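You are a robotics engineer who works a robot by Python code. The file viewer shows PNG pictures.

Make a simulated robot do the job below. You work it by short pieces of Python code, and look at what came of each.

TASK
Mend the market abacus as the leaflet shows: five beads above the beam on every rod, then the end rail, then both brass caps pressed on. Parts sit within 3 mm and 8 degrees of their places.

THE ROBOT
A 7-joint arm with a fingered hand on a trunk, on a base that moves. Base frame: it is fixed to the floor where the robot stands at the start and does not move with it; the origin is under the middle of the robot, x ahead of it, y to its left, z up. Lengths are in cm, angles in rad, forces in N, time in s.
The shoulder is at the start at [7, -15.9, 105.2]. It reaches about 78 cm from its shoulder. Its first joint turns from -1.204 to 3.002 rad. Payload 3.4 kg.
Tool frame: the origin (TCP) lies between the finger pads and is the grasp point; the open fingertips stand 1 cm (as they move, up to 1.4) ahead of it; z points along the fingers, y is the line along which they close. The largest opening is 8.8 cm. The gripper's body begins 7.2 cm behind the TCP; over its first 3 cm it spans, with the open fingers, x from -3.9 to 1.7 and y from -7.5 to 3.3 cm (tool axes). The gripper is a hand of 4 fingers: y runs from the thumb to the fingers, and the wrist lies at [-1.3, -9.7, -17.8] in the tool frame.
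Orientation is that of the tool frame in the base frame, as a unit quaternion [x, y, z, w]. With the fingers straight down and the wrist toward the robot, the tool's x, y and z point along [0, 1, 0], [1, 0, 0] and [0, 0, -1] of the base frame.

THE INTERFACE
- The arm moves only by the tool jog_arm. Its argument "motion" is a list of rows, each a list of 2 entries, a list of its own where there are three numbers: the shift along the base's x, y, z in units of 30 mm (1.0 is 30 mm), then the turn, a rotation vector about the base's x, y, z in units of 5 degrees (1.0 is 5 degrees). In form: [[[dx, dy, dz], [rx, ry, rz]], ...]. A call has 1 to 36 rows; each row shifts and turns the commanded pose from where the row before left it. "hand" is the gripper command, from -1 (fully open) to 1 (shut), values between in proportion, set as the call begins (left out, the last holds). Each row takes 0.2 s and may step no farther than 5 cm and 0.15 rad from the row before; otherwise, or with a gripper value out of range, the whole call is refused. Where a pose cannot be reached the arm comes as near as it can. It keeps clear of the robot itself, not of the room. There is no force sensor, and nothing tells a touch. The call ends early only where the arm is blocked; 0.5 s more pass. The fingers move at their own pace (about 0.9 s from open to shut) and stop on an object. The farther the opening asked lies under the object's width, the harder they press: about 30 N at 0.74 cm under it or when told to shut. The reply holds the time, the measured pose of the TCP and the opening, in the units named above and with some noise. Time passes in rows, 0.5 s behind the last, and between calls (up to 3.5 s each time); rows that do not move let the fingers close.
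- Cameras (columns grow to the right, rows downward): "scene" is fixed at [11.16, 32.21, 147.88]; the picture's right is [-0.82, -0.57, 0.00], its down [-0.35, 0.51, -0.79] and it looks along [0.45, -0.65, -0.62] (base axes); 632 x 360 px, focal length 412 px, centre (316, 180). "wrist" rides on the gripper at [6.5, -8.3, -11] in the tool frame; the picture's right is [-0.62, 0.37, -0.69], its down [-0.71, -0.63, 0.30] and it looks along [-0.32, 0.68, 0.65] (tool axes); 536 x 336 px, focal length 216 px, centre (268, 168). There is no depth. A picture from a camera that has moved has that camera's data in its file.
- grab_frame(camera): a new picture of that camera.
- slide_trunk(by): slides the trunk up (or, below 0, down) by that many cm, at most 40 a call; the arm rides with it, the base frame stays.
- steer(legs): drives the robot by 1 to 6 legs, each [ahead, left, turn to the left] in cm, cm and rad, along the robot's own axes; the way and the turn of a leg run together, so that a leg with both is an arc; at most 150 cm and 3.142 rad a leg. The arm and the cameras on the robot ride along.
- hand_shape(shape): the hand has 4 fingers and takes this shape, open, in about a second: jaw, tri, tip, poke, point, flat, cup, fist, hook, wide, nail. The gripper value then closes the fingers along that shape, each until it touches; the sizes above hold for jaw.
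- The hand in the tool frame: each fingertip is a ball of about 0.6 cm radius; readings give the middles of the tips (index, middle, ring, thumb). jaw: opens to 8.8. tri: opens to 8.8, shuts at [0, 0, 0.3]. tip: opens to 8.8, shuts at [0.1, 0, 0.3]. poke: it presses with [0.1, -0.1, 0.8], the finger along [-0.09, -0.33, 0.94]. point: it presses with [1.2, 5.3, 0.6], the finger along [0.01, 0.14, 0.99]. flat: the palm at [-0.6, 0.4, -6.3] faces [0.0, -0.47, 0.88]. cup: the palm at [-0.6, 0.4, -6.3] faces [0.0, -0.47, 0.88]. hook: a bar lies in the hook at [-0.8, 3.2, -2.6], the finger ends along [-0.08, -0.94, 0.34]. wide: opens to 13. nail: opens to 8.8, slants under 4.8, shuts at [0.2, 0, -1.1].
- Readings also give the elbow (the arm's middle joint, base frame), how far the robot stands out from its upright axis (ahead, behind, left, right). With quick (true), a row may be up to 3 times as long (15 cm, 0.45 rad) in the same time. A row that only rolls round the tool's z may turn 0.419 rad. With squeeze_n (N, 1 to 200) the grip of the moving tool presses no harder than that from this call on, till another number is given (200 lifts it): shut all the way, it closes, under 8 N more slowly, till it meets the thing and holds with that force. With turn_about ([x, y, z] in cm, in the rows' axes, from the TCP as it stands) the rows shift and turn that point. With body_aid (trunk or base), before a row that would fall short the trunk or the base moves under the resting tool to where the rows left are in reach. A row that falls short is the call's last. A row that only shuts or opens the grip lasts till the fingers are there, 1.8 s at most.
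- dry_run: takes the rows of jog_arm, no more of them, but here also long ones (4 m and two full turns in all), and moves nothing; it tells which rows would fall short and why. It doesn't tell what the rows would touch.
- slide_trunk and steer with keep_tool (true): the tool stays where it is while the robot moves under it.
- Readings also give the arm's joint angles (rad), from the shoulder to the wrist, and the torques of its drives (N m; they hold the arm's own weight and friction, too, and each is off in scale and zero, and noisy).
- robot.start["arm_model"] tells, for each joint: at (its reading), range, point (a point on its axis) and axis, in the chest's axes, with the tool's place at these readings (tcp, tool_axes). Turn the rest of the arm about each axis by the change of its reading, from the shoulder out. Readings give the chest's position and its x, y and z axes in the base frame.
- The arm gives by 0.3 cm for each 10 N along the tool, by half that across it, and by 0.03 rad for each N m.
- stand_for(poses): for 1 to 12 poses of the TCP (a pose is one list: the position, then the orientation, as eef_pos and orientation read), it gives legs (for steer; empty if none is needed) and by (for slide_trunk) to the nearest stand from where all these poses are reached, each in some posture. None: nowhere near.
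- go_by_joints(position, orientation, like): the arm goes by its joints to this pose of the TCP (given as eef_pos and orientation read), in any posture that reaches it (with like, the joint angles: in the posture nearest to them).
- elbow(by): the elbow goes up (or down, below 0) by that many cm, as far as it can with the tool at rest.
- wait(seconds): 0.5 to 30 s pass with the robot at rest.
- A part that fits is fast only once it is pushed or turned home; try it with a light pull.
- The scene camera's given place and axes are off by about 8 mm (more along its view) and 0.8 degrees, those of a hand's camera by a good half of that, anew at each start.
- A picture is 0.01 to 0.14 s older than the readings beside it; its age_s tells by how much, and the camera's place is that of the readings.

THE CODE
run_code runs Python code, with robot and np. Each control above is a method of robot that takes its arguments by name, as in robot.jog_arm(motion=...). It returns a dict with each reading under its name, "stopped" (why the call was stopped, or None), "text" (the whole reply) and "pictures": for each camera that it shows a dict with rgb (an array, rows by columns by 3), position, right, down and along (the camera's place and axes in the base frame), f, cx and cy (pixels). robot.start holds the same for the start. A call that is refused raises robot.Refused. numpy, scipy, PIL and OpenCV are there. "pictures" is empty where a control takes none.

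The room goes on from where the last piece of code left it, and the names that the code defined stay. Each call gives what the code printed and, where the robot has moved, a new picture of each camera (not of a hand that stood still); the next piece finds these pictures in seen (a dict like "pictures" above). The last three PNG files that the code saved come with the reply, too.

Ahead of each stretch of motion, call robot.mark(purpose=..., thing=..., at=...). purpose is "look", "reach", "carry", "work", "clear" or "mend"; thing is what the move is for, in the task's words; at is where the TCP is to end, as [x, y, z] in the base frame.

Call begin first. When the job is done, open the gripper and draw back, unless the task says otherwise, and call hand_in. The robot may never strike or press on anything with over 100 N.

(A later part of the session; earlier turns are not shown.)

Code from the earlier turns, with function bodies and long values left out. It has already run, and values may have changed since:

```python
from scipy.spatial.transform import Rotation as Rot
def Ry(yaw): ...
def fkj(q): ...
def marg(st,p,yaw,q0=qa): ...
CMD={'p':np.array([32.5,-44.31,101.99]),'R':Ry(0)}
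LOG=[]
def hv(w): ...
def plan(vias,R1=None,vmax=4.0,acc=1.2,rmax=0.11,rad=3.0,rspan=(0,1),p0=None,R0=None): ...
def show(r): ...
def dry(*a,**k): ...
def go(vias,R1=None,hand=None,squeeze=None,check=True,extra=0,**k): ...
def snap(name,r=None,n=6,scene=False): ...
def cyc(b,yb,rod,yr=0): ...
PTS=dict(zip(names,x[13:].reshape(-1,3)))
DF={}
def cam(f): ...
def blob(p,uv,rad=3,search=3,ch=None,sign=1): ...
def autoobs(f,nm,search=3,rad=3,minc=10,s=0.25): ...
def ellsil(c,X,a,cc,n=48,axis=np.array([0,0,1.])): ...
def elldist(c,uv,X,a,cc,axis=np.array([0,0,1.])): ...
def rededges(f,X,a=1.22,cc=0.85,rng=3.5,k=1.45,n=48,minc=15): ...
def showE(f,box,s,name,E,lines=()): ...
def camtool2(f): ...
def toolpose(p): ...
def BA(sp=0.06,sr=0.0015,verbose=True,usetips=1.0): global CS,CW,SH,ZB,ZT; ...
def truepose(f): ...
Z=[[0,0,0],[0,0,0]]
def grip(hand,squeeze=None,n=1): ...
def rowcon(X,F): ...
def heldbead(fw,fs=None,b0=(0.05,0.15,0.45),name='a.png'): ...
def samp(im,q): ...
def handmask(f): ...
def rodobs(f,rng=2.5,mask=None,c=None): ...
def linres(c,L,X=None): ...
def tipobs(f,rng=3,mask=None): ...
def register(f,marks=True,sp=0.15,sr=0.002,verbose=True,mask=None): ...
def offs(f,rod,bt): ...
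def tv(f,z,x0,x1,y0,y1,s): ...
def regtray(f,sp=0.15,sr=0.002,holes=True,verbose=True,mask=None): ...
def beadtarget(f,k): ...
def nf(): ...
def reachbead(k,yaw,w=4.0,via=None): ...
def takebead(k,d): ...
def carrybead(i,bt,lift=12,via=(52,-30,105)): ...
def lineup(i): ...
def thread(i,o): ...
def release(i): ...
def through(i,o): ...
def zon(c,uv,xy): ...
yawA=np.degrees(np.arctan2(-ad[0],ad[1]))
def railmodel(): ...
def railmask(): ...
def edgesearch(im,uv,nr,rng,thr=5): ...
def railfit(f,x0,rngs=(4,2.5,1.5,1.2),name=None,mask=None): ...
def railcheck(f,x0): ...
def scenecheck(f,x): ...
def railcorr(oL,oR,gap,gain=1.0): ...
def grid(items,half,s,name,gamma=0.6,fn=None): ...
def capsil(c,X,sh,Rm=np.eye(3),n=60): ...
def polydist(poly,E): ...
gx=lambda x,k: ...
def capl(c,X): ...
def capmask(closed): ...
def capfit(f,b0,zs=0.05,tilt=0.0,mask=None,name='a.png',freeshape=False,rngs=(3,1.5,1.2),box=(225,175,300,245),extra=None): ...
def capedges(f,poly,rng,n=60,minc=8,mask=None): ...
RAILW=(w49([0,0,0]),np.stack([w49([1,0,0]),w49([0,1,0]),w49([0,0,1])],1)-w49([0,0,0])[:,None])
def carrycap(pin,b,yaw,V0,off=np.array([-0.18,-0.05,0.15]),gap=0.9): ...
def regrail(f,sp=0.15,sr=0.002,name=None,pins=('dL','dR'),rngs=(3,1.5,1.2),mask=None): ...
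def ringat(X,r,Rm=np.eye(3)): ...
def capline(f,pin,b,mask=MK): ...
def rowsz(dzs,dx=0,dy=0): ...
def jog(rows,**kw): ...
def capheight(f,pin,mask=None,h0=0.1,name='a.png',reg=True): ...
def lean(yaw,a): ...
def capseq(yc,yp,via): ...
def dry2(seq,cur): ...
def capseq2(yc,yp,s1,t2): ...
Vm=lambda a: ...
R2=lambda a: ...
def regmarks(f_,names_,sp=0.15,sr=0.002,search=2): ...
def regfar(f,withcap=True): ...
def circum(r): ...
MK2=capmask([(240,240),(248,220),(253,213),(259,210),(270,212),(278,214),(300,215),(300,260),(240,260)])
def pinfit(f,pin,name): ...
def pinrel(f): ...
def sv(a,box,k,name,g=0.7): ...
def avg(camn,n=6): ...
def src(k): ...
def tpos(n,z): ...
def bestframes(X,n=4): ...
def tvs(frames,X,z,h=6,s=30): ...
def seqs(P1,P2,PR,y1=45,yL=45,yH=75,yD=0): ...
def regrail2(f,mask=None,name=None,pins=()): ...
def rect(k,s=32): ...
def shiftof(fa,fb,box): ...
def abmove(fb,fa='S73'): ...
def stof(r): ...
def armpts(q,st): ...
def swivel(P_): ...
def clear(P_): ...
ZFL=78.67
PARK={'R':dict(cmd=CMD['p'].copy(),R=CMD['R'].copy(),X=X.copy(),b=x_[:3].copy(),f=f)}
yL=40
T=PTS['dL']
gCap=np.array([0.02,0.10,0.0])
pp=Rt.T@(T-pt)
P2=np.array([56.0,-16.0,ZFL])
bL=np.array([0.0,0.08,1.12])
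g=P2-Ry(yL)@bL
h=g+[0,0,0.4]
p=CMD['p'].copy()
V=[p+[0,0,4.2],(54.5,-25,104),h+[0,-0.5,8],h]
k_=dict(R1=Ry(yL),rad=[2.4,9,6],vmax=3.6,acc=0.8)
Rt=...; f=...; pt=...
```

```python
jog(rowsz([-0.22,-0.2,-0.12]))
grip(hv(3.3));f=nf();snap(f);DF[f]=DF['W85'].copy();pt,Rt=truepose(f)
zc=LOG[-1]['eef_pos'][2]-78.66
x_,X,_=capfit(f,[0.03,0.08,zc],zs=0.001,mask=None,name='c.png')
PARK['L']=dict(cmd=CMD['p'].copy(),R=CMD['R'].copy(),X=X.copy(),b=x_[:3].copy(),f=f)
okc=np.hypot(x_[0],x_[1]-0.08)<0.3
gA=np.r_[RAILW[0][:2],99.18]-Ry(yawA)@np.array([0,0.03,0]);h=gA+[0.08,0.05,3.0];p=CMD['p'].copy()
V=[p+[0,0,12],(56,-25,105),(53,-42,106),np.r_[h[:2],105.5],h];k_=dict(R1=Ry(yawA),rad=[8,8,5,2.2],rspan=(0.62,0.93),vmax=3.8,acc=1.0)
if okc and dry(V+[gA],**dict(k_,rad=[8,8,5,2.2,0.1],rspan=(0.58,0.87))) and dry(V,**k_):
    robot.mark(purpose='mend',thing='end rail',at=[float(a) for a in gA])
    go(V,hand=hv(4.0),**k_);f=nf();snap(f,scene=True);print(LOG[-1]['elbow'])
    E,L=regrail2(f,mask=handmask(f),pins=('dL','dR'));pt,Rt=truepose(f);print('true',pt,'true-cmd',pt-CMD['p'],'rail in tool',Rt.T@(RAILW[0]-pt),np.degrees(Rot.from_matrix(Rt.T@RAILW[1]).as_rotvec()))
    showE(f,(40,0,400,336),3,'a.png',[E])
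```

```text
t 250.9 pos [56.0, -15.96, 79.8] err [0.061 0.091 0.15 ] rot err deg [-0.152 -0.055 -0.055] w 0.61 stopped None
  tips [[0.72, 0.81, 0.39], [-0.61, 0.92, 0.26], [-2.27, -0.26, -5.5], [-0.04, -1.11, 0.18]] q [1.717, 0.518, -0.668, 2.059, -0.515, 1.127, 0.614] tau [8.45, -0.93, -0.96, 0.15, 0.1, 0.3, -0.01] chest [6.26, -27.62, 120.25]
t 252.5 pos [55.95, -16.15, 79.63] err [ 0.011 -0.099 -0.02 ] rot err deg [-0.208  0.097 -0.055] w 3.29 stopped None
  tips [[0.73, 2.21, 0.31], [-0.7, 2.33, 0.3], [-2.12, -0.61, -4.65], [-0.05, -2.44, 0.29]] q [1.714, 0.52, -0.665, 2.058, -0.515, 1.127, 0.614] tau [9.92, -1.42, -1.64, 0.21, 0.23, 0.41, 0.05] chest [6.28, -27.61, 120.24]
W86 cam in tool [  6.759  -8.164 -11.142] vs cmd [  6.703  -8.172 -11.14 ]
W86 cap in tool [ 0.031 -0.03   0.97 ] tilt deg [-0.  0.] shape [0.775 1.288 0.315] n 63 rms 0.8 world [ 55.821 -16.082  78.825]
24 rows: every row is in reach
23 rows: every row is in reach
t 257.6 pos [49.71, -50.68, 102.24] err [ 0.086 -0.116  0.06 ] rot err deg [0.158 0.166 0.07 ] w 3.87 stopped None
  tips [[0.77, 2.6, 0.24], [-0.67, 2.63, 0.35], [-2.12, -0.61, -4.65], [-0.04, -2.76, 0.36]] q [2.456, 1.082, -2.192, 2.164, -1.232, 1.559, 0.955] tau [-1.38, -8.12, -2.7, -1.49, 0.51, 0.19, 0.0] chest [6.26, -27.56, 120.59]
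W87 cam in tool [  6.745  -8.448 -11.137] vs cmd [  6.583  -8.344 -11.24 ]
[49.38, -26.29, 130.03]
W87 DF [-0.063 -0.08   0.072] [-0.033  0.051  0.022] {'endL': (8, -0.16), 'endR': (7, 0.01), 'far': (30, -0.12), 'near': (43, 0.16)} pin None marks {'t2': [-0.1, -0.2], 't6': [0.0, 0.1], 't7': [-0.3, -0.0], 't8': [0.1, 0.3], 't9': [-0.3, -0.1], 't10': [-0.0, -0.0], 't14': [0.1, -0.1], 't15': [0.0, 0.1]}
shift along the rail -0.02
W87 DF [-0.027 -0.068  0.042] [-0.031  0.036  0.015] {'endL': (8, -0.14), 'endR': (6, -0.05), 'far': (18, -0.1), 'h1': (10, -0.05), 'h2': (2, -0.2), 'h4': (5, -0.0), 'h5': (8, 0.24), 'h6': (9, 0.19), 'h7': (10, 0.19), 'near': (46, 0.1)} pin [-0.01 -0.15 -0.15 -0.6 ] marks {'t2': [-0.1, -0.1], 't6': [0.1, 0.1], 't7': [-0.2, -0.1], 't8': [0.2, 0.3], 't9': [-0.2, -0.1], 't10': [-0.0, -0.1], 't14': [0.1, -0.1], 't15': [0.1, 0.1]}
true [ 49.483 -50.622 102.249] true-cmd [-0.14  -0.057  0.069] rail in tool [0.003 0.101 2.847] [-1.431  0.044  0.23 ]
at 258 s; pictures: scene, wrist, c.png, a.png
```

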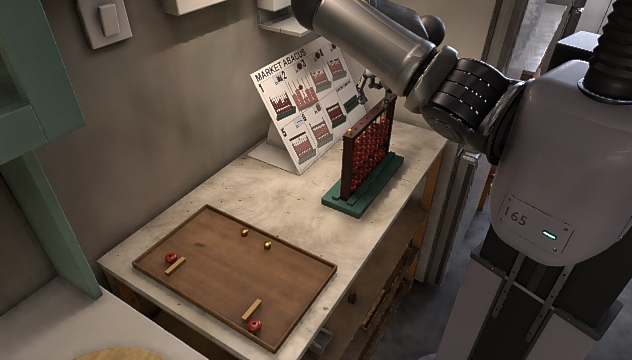

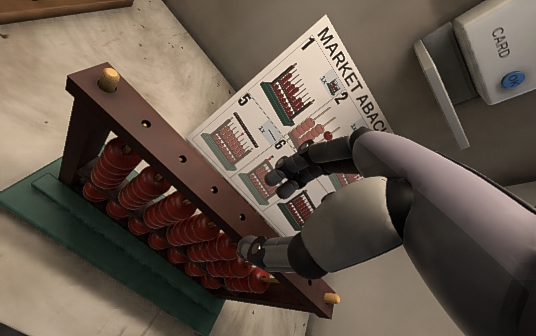

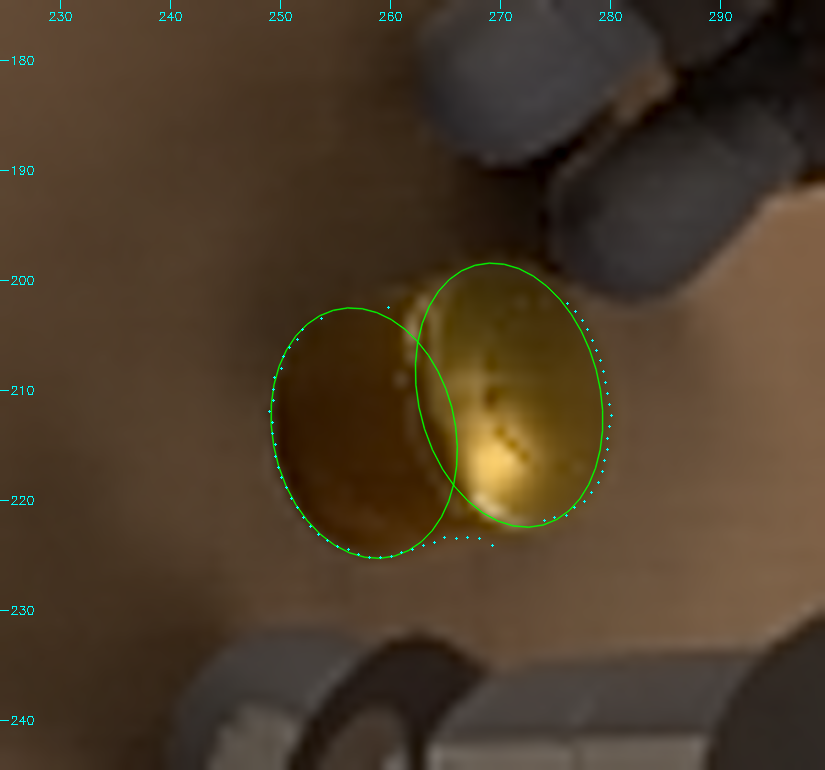

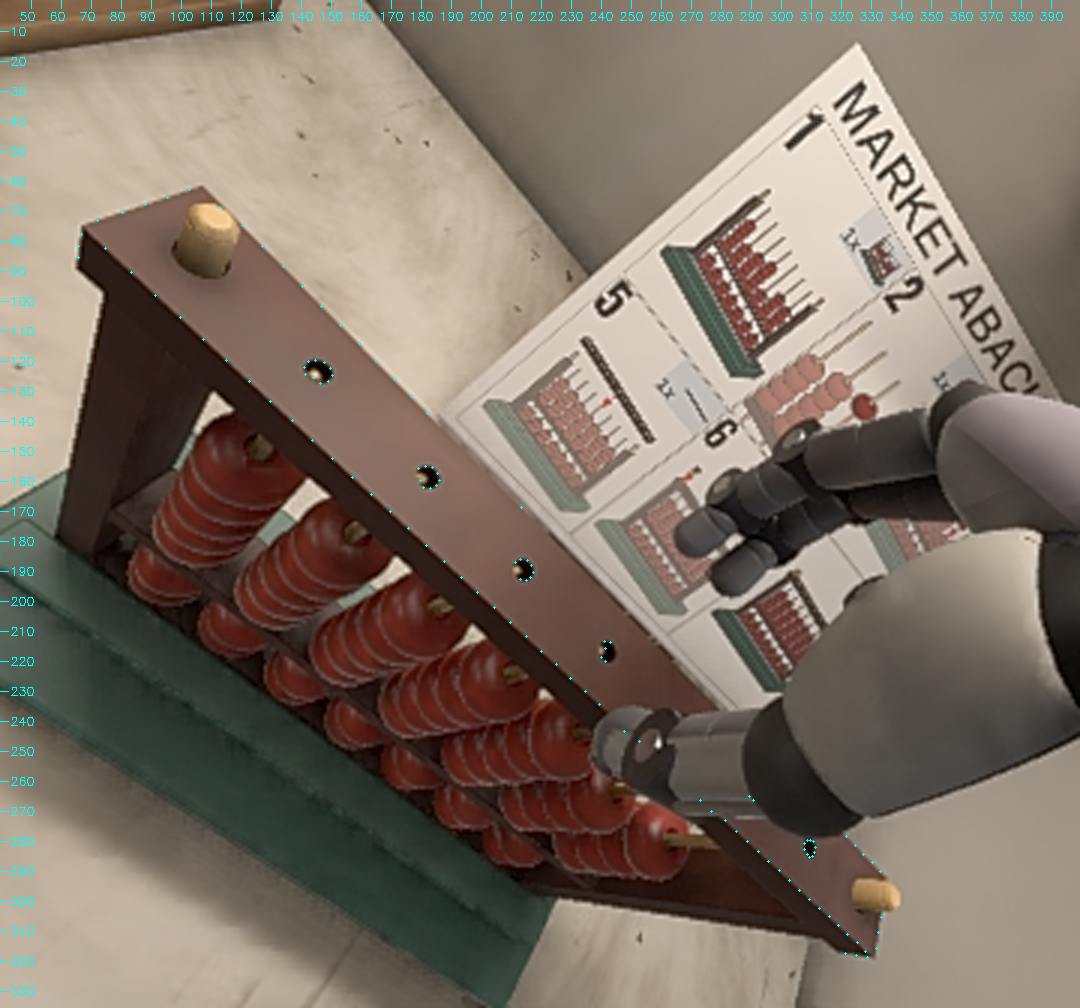

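```python
go([CMD['p']+[0.07,0.0,-3.07]],vmax=1.3,acc=0.55);f=nf();snap(f)
E,L=regrail2(f,mask=handmask(f),pins=('dL','dR'));pt,Rt=truepose(f);bb=Rt.T@(RAILW[0]-pt);print('true',pt,'true-cmd',pt-CMD['p'],'rail in tool',bb)
CMDRAIL=(CMD['p'].copy(),CMD['R'].copy())
if abs(bb[0])<0.25 and abs(bb[1])<0.17 and -0.4<bb[2]<-0.05:
    grip(1,12);f2=nf();snap(f2);DF[f2]=DF[f].copy();xg,w_=railfit(f2,np.r_[bb,-0.023,0,0])
    jog(rowsz([0.15,0.3,0.35,0.35,0.2]));f=nf();snap(f,scene=True);DF[f]=DF[f2].copy()
    xr,oL,oR,up=railcheck(f,xg);abmove('S'+f[1:])
```

```text
t 259.1 pos [49.62, -50.67, 99.31] err [-0.074 -0.106  0.2  ] rot err deg [0.158 0.166 0.07 ] w 3.87 stopped None
  tips [[0.77, 2.6, 0.24], [-0.67, 2.63, 0.35], [-2.12, -0.61, -4.65], [-0.04, -2.76, 0.36]] q [2.482, 1.126, -2.126, 2.155, -1.169, 1.508, 0.899] tau [-1.81, -8.36, -2.8, -0.76, 0.47, 0.25, 0.01] chest [6.26, -27.56, 120.59]
W88 cam in tool [  6.668  -8.321 -11.038] vs cmd [  6.524  -8.377 -11.28 ]
W88 DF [-0.082 -0.139  0.031] [-0.042 -0.022  0.061] {'endL': (8, -0.14), 'endR': (8, -0.1), 'far': (29, -0.08), 'near': (36, 0.06)} pin None marks {'t2': [-0.1, -0.1], 't6': [0.1, 0.2], 't7': [-0.3, -0.1], 't8': [0.1, 0.3], 't9': [0.1, -0.1], 't10': [-0.0, -0.1], 't14': [0.1, -0.2], 't15': [0.1, 0.1]}
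shift along the rail 0.0
W88 DF [-0.066 -0.125  0.021] [-0.045 -0.047  0.09 ] {'endL': (8, -0.1), 'endR': (8, -0.1), 'far': (29, -0.01), 'h1': (10, 0.05), 'h5': (9, 0.1), 'h6': (9, 0.29), 'h7': (10, 0.25), 'near': (36, 0.1)} pin [-0.14  0.11 -0.25  0.05 -0.25] marks {'t2': [-0.2, -0.1], 't6': [0.1, 0.1], 't7': [-0.3, -0.1], 't8': [0.1, 0.3], 't9': [0.1, -0.1], 't10': [0.0, -0.1], 't14': [0.1, -0.2], 't15': [0.1, 0.1]}
true [ 49.523 -50.617  99.225] true-cmd [-0.171 -0.052  0.115] rail in tool [ 0.001  0.05  -0.177]
t 260.6 pos [49.67, -50.66, 99.28] err [-0.024 -0.096  0.17 ] rot err deg [0.158 0.166 0.07 ] w 1.99 stopped None
  tips [[0.7, 1.58, 0.29], [-0.82, 1.6, 0.27], [-2.11, -0.61, -4.96], [-0.01, -1.66, 0.23]] q [2.482, 1.126, -2.126, 2.155, -1.168, 1.508, 0.899] tau [-2.25, -8.51, -3.01, -1.3, 0.42, 0.12, 0.04] chest [6.29, -27.56, 120.59]
W89 cam in tool [  6.668  -8.321 -11.038] vs cmd [  6.532  -8.327 -11.25 ]
W89 rail in tool [-0.023  0.015 -0.206] deg [-1.051  0.074  0.259] sd [0.007 0.005 0.006] [0.166 0.047 0.035] n 189 {np.str_('endL'): -0.05, np.str_('endR'): -0.0, np.str_('far'): -0.01, np.str_('h0'): 0.2, np.str_('h1'): -0.01, np.str_('h4'): 0.13, np.str_('h5'): 0.14, np.str_('h6'): 0.27, np.str_('h7'): 0.21, np.str_('h8'): 0.02, np.str_('low'): 0.01, np.str_('near'): 0.01}
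t 262.1 pos [49.78, -50.55, 100.56] err [0.086 0.014 0.1  ] rot err deg [0.158 0.166 0.07 ] w 1.89 stopped None
  tips [[0.7, 1.58, 0.29], [-0.65, 1.62, 0.36], [-2.09, -0.39, -5.53], [-0.01, -1.66, 0.23]] q [2.501, 1.093, -2.18, 2.159, -1.21, 1.517, 0.922] tau [-3.04, -9.37, -4.49, -1.62, 0.8, -0.28, -0.01] chest [6.26, -27.57, 120.24]
W90 cam in tool [  6.669  -8.341 -11.028] vs cmd [  6.637  -8.232 -11.17 ]
W90 rail in tool [ 0.086  0.015 -0.17 ] deg [-0.743 -4.947  0.258] sd [0.006 0.004 0.005] [0.173 0.04  0.032] n 210 {np.str_('endL'): -0.23, np.str_('endR'): 0.25, np.str_('far'): 0.0, np.str_('h0'): -0.1, np.str_('h1'): -0.05, np.str_('h4'): 0.06, np.str_('h5'): 0.1, np.str_('h6'): 0.21, np.str_('h7'): 0.25, np.str_('h8'): 0.09, np.str_('low'): 0.0, np.str_('near'): 0.1}
W90 DF [-0.039 -0.057 -0.028] [ 0.057 -0.038 -0.02 ] lines {'r6': (3, -0.0), 'r7': (4, 0.07)}
  tips {} marks {'t2': [0.0, -0.1], 't6': [0.1, 0.2], 't7': [-0.2, 0.0], 't8': [-0.0, 0.0], 't9': [-0.2, -0.1], 't10': [0.1, -0.0], 't14': [0.1, -0.1], 't15': [0.1, 0.1]}
W90 rail in tool [ 0.087  0.014 -0.169] deg [-0.744 -4.951  0.264] sd [0.006 0.004 0.005] [0.172 0.041 0.032] n 210 {np.str_('endL'): -0.27, np.str_('endR'): 0.25, np.str_('far'): -0.0, np.str_('h0'): -0.09, np.str_('h1'): -0.04, np.str_('h4'): 0.1, np.str_('h5'): 0.1, np.str_('h6'): 0.24, np.str_('h7'): 0.23, np.str_('h8'): 0.03, np.str_('low'): 0.02, np.str_('near'): 0.09}
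true-cmd [-0.087  0.024  0.034] [-0.009  0.237  0.079]
under-side hole minus pin top: L [ 0.011 -0.038 -2.312] R [ 0.032 -0.015 -0.28 ] up [-0.013  0.086  0.996]
abacus shift px {'Lcap': [0.02, 0.19], 'Rtop': [0.31, 0.6], 'baseL': [0.05, 0.02], 'baseR': [0.06, 0.04]}
at 262 s; pictures: scene, wrist, a.png, b.png, c.png
```

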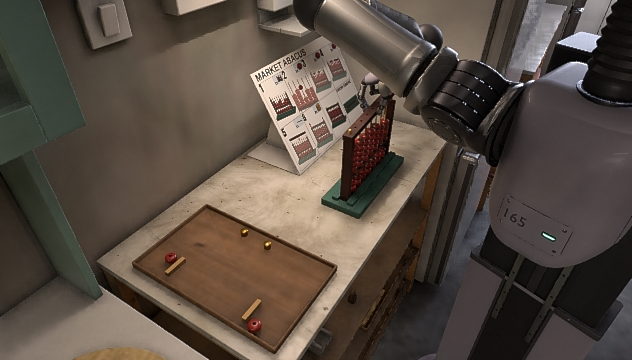

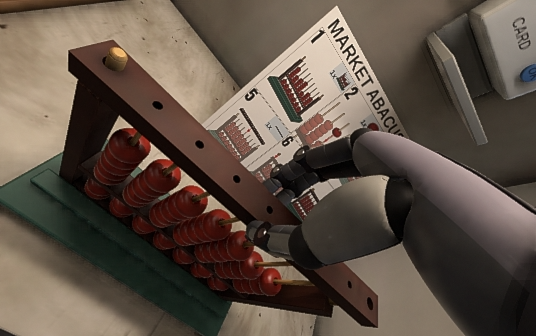

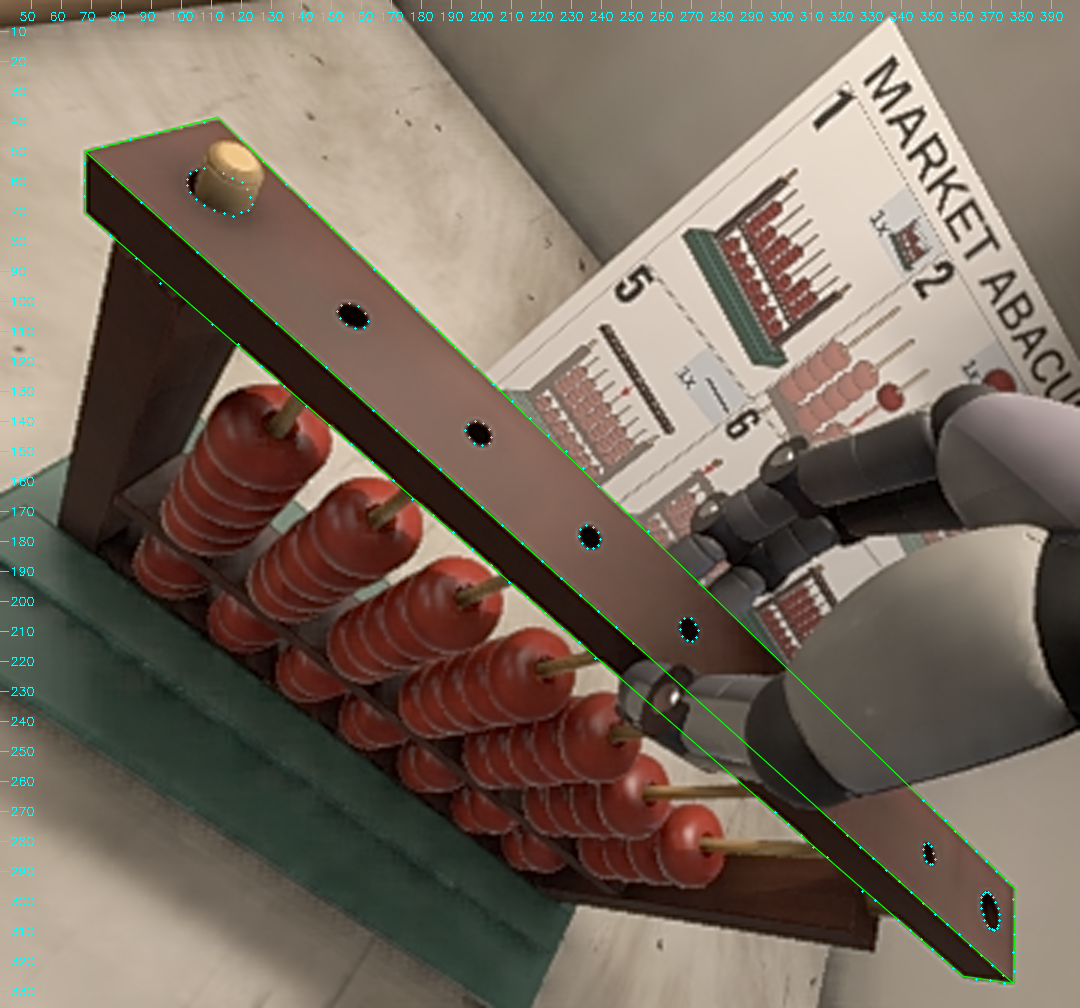

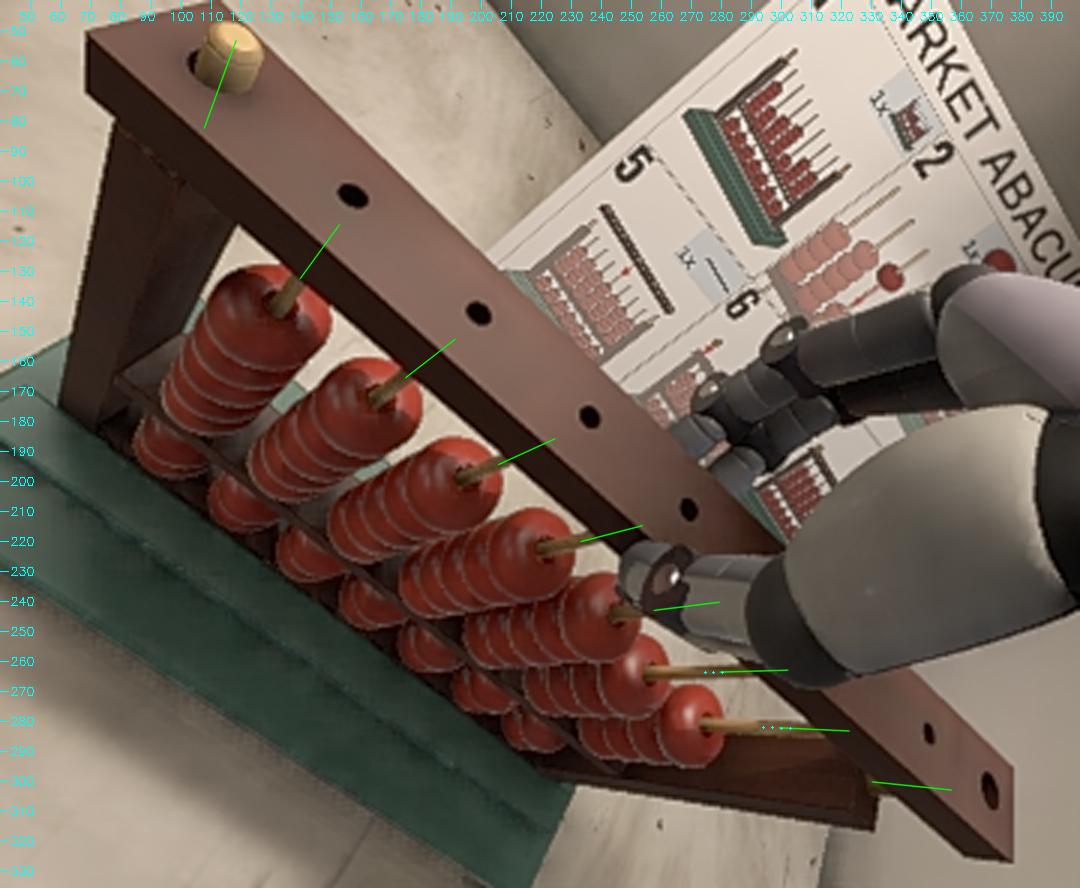

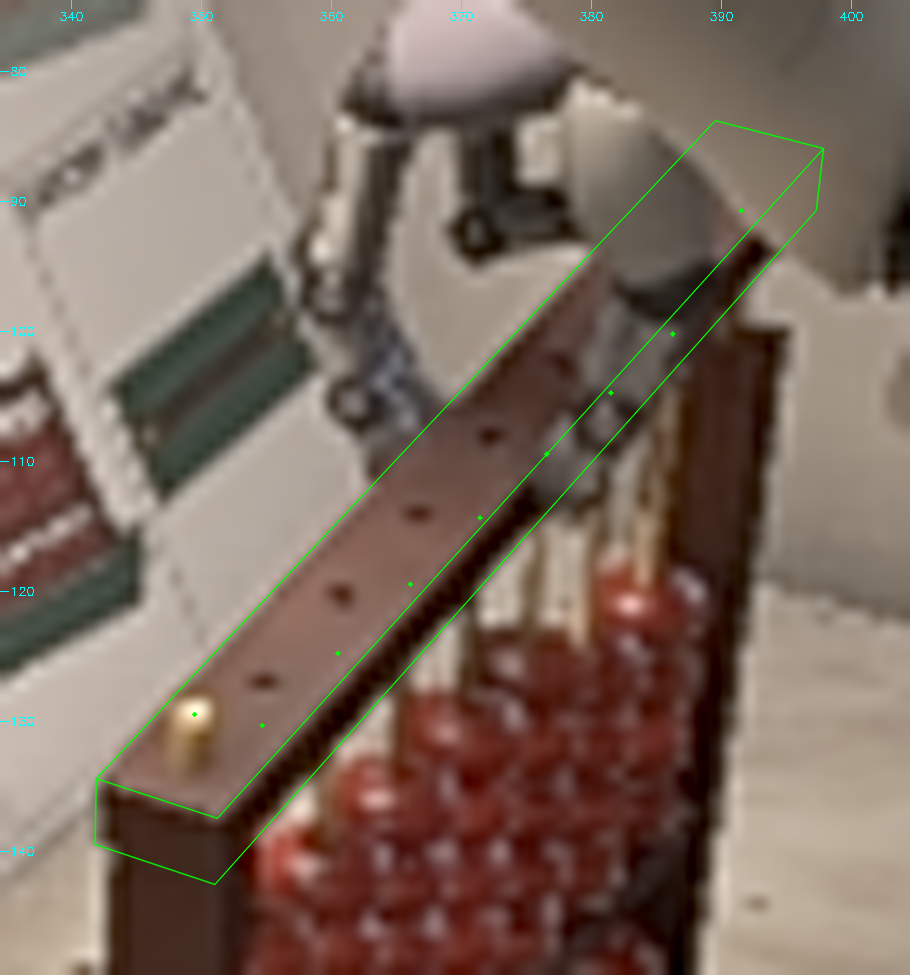

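```python
def taus(n=6):
    # only readings from still pictures
    out=[]
    for _ in range(n):
        r_=robot.grab_frame(camera='scene')
        if 'joint torques' in r_: out.append(r_['joint torques'])
    return out
print(taus(2))
def wrench(r1,r0):
    q=np.array(r1['joint angles']);_,_,J,_=fkj(q);st=stof(r1);Rz=Rot.from_euler('z',st[2],degrees=True).as_matrix()
    dt=np.array(r1['joint torques'])-np.array(r0['joint torques']);W=1/np.array([0.7,0.7,0.4,0.4,0.08,0.08,0.04])
    Jv=J[:3]/100
    F=np.linalg.lstsq(Jv.T*W[:,None],dt*W,rcond=None)[0];cov=np.linalg.inv((Jv.T*W[:,None]).T@(Jv.T*W[:,None]))
    print('force by the hand',(Rz@F).round(1),'sd',np.sqrt(np.diag(Rz@cov@Rz.T)).round(1),'res',((dt-Jv.T@F)*W).round(1))
    return Rz@F
print([l_['time'] for l_ in LOG[-4:]])
wrench(LOG[-1],LOG[-3]);wrench(LOG[-1],LOG[-4]);wrench(LOG[-2],LOG[-3])
print('checks: pressing the right cap');wrench(LOG[71],LOG[70]);print('pull right cap');wrench(LOG[77],LOG[75]);wrench(LOG[76],LOG[75])
```

```text
[]
[257.6, 259.1, 260.6, 262.1]
force by the hand [-1.2 -3.2  2.7] sd [0.7 0.4 1.2] res [-0.1 -1.5 -0.1 -1.6 -0.6 -0.9  1.7]
force by the hand [-2.  -2.9  3.9] sd [0.7 0.4 1.2] res [-0.5 -1.7  0.4 -0.2 -0.1 -0.9  1.6]
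force by the hand [-0.4 -0.4  0.1] sd [0.7 0.4 1.2] res [-0.5 -0.4 -0.1 -1.5 -0.5 -0.5  1.1]
checks: pressing the right cap
force by the hand [ -0.7  -0.2 -12.8] sd [0.7 0.4 1. ] res [ 1.4  0.2 -1.7 -1.9 -0.5 -0.1  0.1]
pull right cap
force by the hand [ 1.2 -3.4  2.6] sd [0.6 0.4 1. ] res [-1.4  0.3  0.3 -1.1 -0.2 -0.1  0.5]
force by the hand [-3.6  3.6  2.1] sd [0.6 0.4 1. ] res [-1.   0.3 -0.4 -2.1 -0.6 -0.6  1.8]
at 262 s; pictures: none, as the robot has not moved
```

```python
Rn=Rot.from_rotvec(RAILW[1][:,1]*np.radians(5.0)).as_matrix()@CMD['R']
rows,p_,R_=plan([CMD['p']+[0,-0.03,0.0]],R1=Rn,rmax=0.02)
rows=[Z,Z]+[[[0,-0.01/5,0],[float(a) for a in RAILW[1][:,1]*k/5]] for k in (0.7,1.15,1.3,1.15,0.7)]
t_=robot.dry_run(motion=rows)['text'];print(t_)
if t_.startswith('every'):
    r=robot.jog_arm(motion=rows,hand=1,squeeze_n=28);CMD['p']=p_;CMD['R']=Rn;LOG.append(r);show(r)
    f=nf();snap(f,scene=True);DF[f]=DF['W90'].copy()
    xr,oL,oR,up=railcheck(f,xr);wrench(LOG[-1],LOG[-4])
```

```text
every row is in reach
fingertips at the last pose, as now bent (base frame): [[51.3, -49.9, 100.4], [51.3, -51.3, 100.2], [49.4, -53.3, 105.9], [48.1, -50.8, 100.4]]
t 264.0 pos [49.69, -50.72, 100.43] err [-0.004 -0.126 -0.03 ] rot err deg [-0.548  0.297 -0.101] w 1.51 stopped None
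  tips [[0.98, 1.51, 0.32], [-0.73, 1.49, 0.28], [-2.09, -0.39, -5.53], [0.09, -1.44, 0.21]] q [2.527, 1.141, -2.218, 2.105, -1.239, 1.585, 0.983] tau [-2.99, -8.94, -3.92, -1.71, 0.51, 0.2, -0.1] chest [6.26, -27.51, 120.22]
W91 cam in tool [  6.645  -8.251 -11.234] vs cmd [  6.641  -8.184 -11.197]
W91 rail in tool [ 0.187 -0.015 -0.179] deg [-1.419 -9.243  0.011] sd [0.006 0.004 0.005] [0.172 0.04  0.031] n 210 {np.str_('endL'): -0.1, np.str_('endR'): 0.04, np.str_('far'): -0.01, np.str_('h0'): -0.2, np.str_('h1'): -0.0, np.str_('h4'): 0.06, np.str_('h5'): 0.06, np.str_('h6'): 0.15, np.str_('h7'): 0.19, np.str_('h8'): 0.01, np.str_('low'): 0.0, np.str_('near'): 0.1}
W91 DF [-0.052 -0.087  0.068] [ 0.052  0.009 -0.014] lines {'r6': (3, -0.02), 'r7': (4, 0.08)}
  tips {} marks {'t2': [0.2, -0.1], 't4': [-0.1, -0.1], 't6': [0.1, 0.2], 't7': [-0.1, -0.1], 't8': [0.1, 0.2], 't9': [0.0, -0.1], 't10': [-0.2, -0.2], 't11': [-0.1, 0.1], 't14': [0.2, -0.0], 't15': [-0.0, 0.3]}
W91 rail in tool [ 0.188 -0.015 -0.18 ] deg [-1.419 -9.245  0.013] sd [0.006 0.004 0.006] [0.172 0.041 0.032] n 210 {np.str_('endL'): -0.15, np.str_('endR'): 0.05, np.str_('far'): -0.0, np.str_('h0'): -0.19, np.str_('h1'): -0.0, np.str_('h4'): 0.06, np.str_('h5'): 0.06, np.str_('h6'): 0.19, np.str_('h7'): 0.2, np.str_('h8'): 0.0, np.str_('low'): 0.0, np.str_('near'): 0.09}
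true-cmd [ 0.002 -0.099  0.034] [-0.56   0.356 -0.027]
under-side hole minus pin top: L [ 0.045 -0.1   -2.255] R [ 0.139 -0.079 -0.288] up [-0.022  0.083  0.996]
force by the hand [-1.2 -1.2  2.7] sd [0.7 0.4 1.1] res [-0.6 -0.5 -0.1 -2.4 -1.   0.5 -2.3]
at 264 s; pictures: scene, wrist, a.png, b.png, c.png
```

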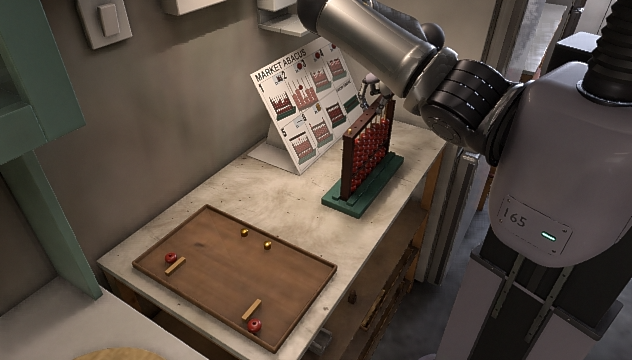

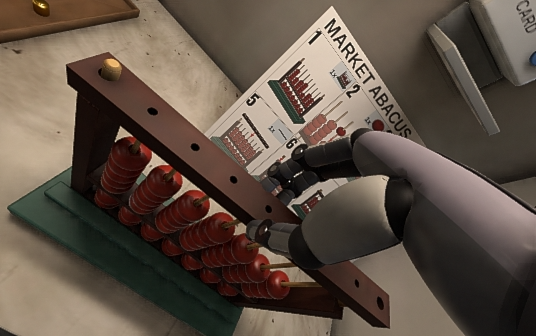

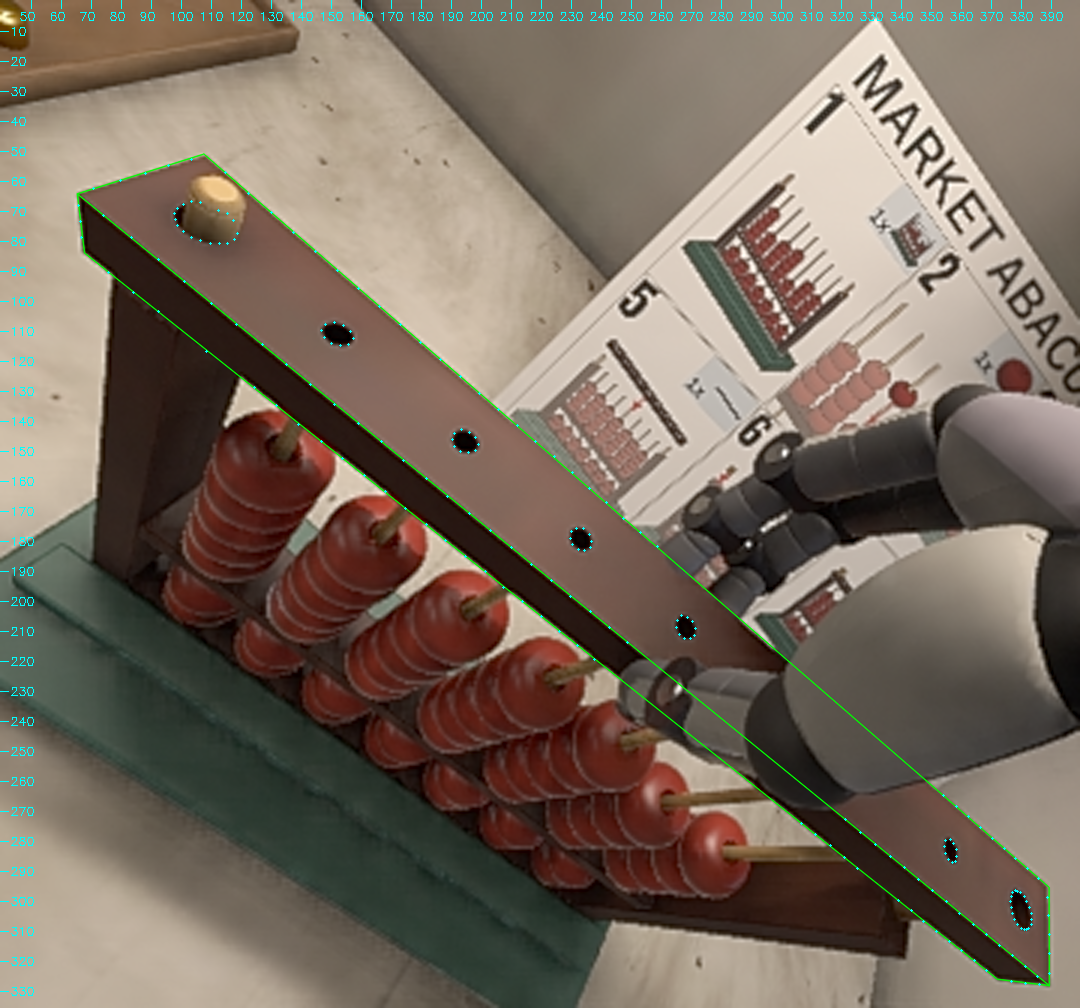

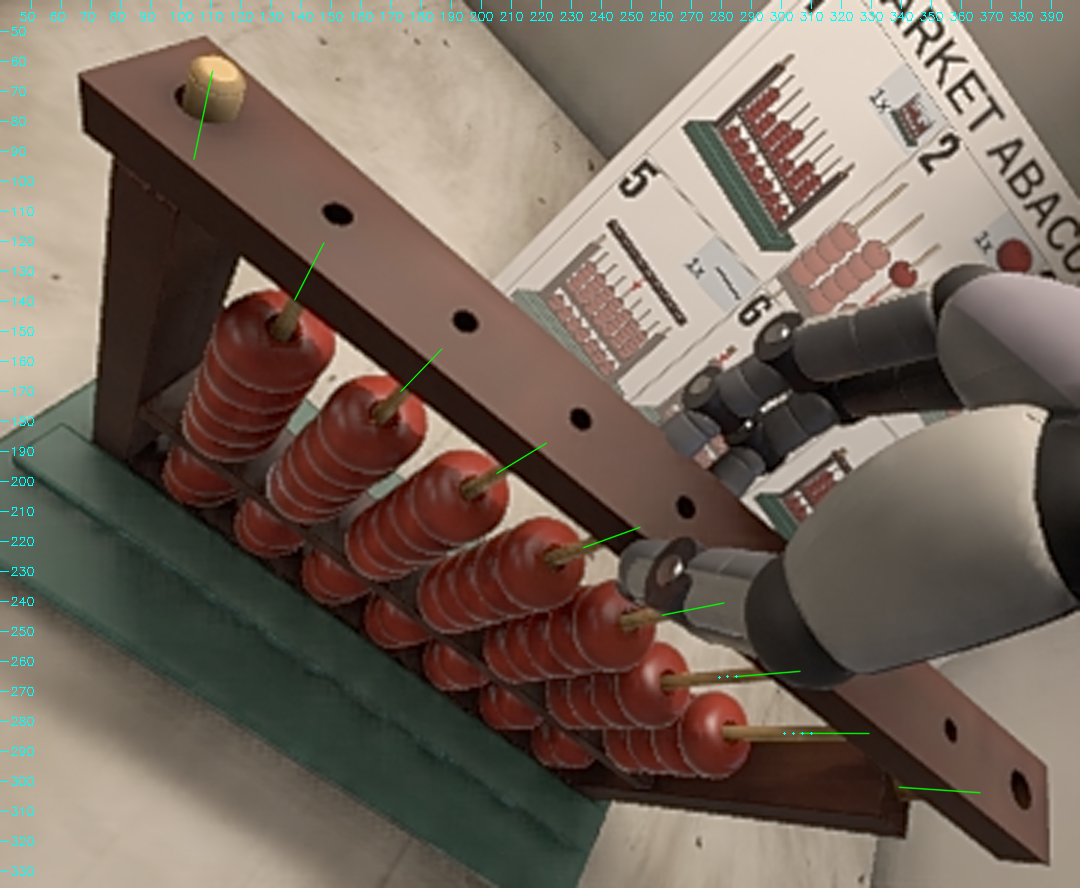

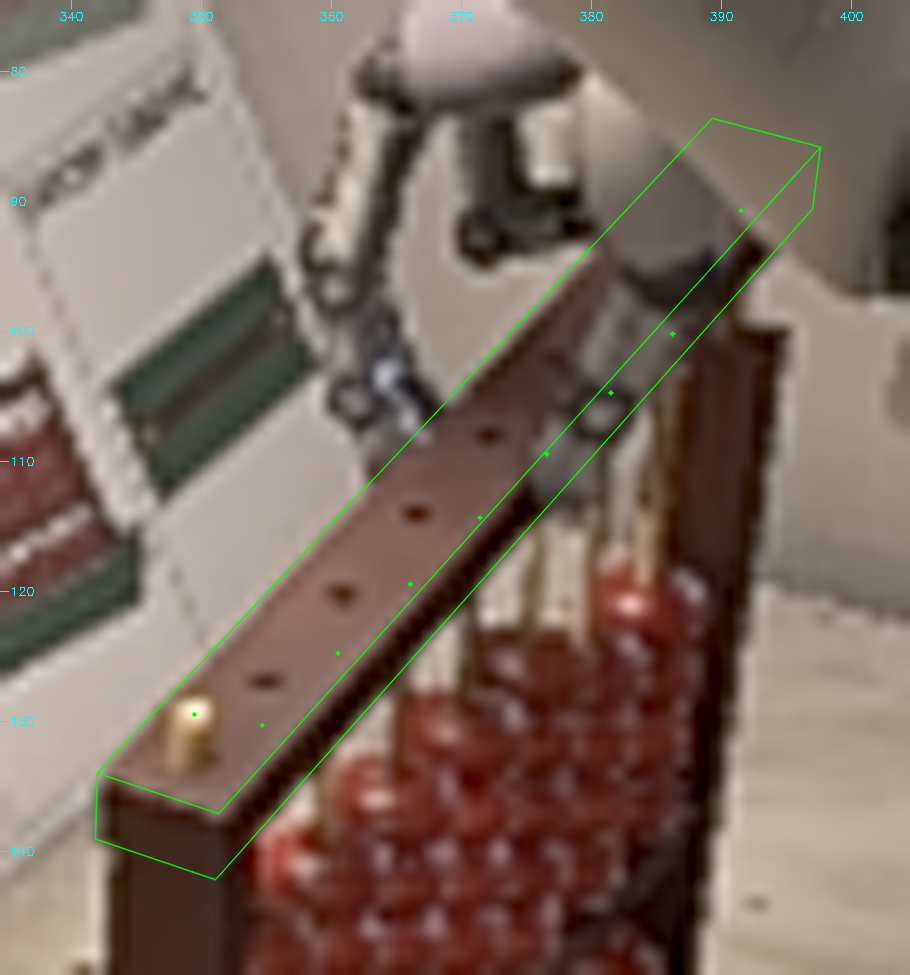

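```python
tg=CMDRAIL[0]+[-0.02,-0.07,0.0]
r=go([tg],R1=CMDRAIL[1],hand=1,squeeze=8,vmax=0.3,acc=0.2,rmax=0.03)
f=nf();snap(f);DF[f]=DF['W89'].copy();xr,oL,oR,up=railcheck(f,np.array([0.08,0,-0.2,-0.02,-0.02,0.003]));wrench(LOG[-1],LOG[-5])
```

```text
t 265.6 pos [49.72, -50.51, 99.25] err [0.046 0.124 0.14 ] rot err deg [-0.162 -0.004  0.07 ] w 1.85 stopped None
  tips [[0.72, 1.54, 0.32], [-0.66, 1.54, 0.2], [-2.09, -0.39, -5.53], [0.05, -1.67, 0.26]] q [2.515, 1.115, -2.157, 2.154, -1.178, 1.501, 0.892] tau [-3.41, -8.51, -3.19, -0.59, 0.46, -0.45, -0.1] chest [6.26, -27.47, 120.22]
W92 cam in tool [  6.4    -8.401 -11.128] vs cmd [  6.543  -8.356 -11.25 ]
W92 rail in tool [ 0.037 -0.032 -0.191] deg [-1.304  0.247  0.343] sd [0.006 0.005 0.006] [0.169 0.043 0.032] n 200 {np.str_('endL'): -0.19, np.str_('endR'): -0.0, np.str_('far'): -0.02, np.str_('h0'): 0.05, np.str_('h1'): 0.02, np.str_('h4'): 0.11, np.str_('h5'): 0.06, np.str_('h6'): 0.21, np.str_('h7'): 0.31, np.str_('h8'): 0.31, np.str_('low'): 0.04, np.str_('near'): -0.0}
W92 DF [-0.07  -0.135  0.019] [ 0.019 -0.031  0.027] lines {}
  tips {'dR': [0.0, 0.0]} marks {'t2': [0.0, 0.0], 't6': [0.1, 0.2], 't7': [-0.2, -0.1], 't8': [0.2, 0.1], 't9': [-0.1, -0.0], 't10': [-0.4, -0.2], 't14': [0.2, -0.1], 't15': [0.2, 0.1]}
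W92 rail in tool [ 0.038 -0.032 -0.191] deg [-1.328  0.247  0.345] sd [0.006 0.005 0.006] [0.168 0.043 0.032] n 200 {np.str_('endL'): -0.21, np.str_('endR'): -0.0, np.str_('far'): -0.0, np.str_('h0'): 0.05, np.str_('h1'): 0.02, np.str_('h4'): 0.12, np.str_('h5'): 0.02, np.str_('h6'): 0.2, np.str_('h7'): 0.29, np.str_('h8'): 0.29, np.str_('low'): 0.01, np.str_('near'): 0.0}
true-cmd [-0.069 -0.037  0.154] [-0.183 -0.096  0.146]
under-side hole minus pin top: L [-0.021 -0.052 -2.496] R [ 0.005 -0.117 -2.521] up [-0.025 -0.002  1.   ]
force by the hand [-1.6 -2.8 -0.9] sd [0.7 0.4 1.2] res [-1.6 -1.7  0.8 -0.3 -0.3 -0.3 -0.1]
at 266 s; pictures: scene, wrist, a.png, b.png
```

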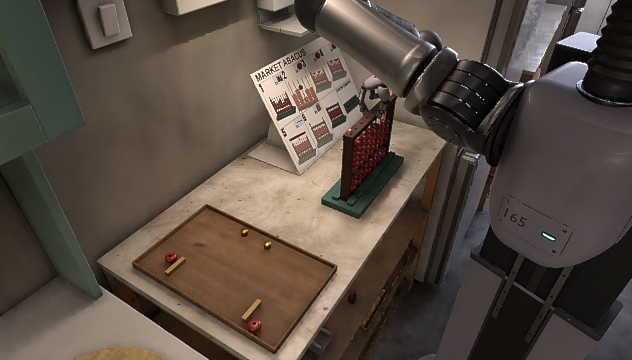

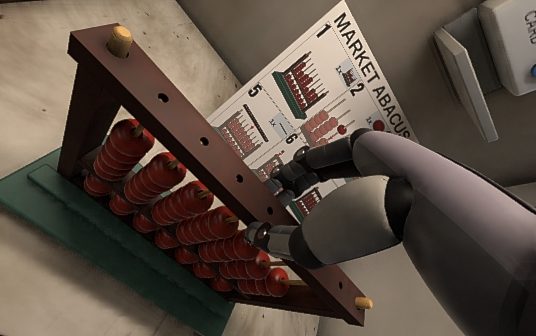

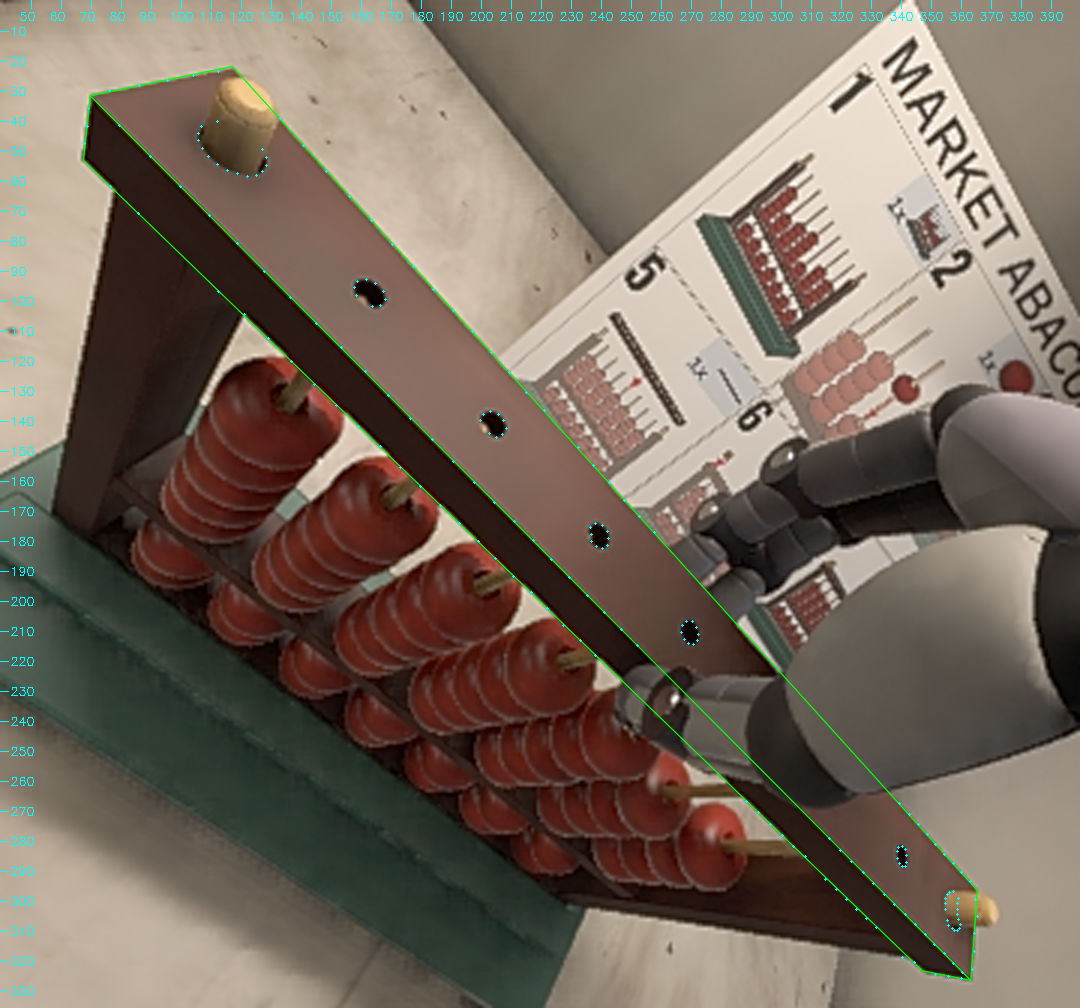

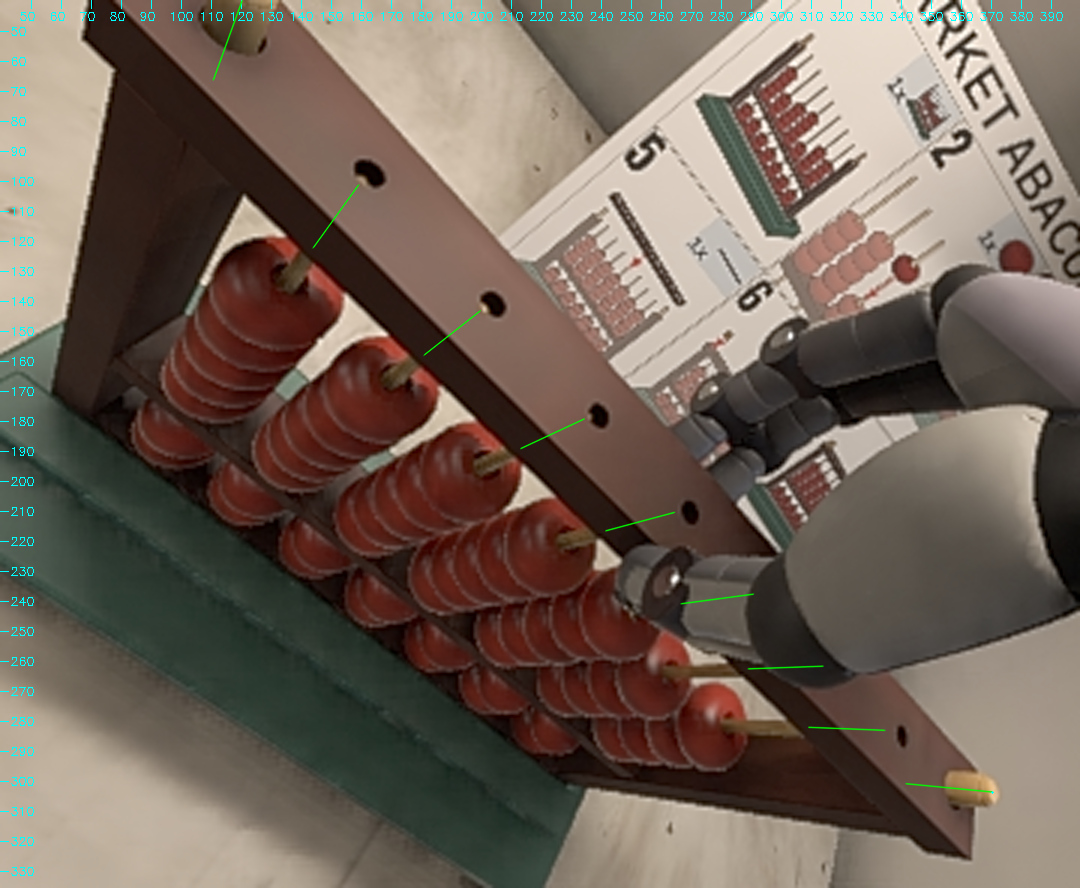

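```python
BASE=LOG[-6];print(BASE['time'],BASE['width'])
jog([[[0.02/3,0.05/3,0],[0,0,0]],[[0.02/3,0.05/3,0],[0,0,0]],Z]+rowsz([0.12,0.18,0.18,0.12]),hand=1,squeeze_n=30)
f=nf();snap(f);DF[f]=DF['W92'].copy();xr,oL,oR,up=railcheck(f,xr);wrench(LOG[-1],BASE)
import os
os.remove('b.png')
```

```text
257.6 3.87
t 267.3 pos [49.81, -50.58, 99.81] err [ 0.096 -0.046  0.1  ] rot err deg [-0.249  0.237 -0.254] w 1.49 stopped None
  tips [[0.72, 1.54, 0.32], [-0.33, 1.49, 0.24], [-2.09, -0.39, -5.53], [0.05, -1.47, 0.19]] q [2.505, 1.1, -2.157, 2.157, -1.192, 1.494, 0.911] tau [-3.15, -9.6, -3.44, -1.31, 0.31, 0.42, 0.02] chest [6.24, -27.54, 120.22]
W93 cam in tool [  6.508  -8.247 -11.071] vs cmd [  6.54   -8.076 -11.18 ]
W93 rail in tool [ 0.085 -0.019 -0.198] deg [-1.384 -1.582 -0.299] sd [0.006 0.005 0.006] [0.166 0.041 0.031] n 202 {np.str_('endL'): -0.2, np.str_('endR'): 0.02, np.str_('far'): 0.0, np.str_('h0'): -0.15, np.str_('h1'): 0.1, np.str_('h4'): 0.09, np.str_('h5'): 0.1, np.str_('h6'): 0.2, np.str_('h7'): 0.15, np.str_('h8'): -0.0, np.str_('low'): 0.05, np.str_('near'): 0.09}
W93 DF [-0.119 -0.05  -0.053] [-0.003 -0.071  0.004] lines {'r6': (1, -0.09), 'r7': (1, 0.26)}
  tips {} marks {'t2': [0.1, -0.0], 't6': [0.0, 0.2], 't7': [-0.1, -0.0], 't8': [-0.1, 0.0], 't9': [-0.3, -0.2], 't10': [0.1, 0.0], 't14': [0.1, -0.1], 't15': [0.1, 0.0]}
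W93 rail in tool [ 0.085 -0.018 -0.197] deg [-1.367 -1.582 -0.298] sd [0.006 0.005 0.006] [0.165 0.041 0.031] n 202 {np.str_('endL'): -0.19, np.str_('endR'): 0.02, np.str_('far'): -0.01, np.str_('h0'): -0.15, np.str_('h1'): 0.1, np.str_('h4'): 0.1, np.str_('h5'): 0.1, np.str_('h6'): 0.2, np.str_('h7'): 0.15, np.str_('h8'): 0.0, np.str_('low'): 0.05, np.str_('near'): 0.1}
true-cmd [-0.029 -0.109  0.019] [-0.28   0.33  -0.198]
under-side hole minus pin top: L [ 0.006 -0.032 -2.418] R [ 0.15  -0.079 -1.657] up [-0.019  0.031  0.999]
force by the hand [-2.4  1.1  4.5] sd [0.7 0.4 1.2] res [-1.5 -1.3  0.7 -0.7 -0.4 -0.1 -0.6]
at 267 s; pictures: scene, wrist, a.png
```

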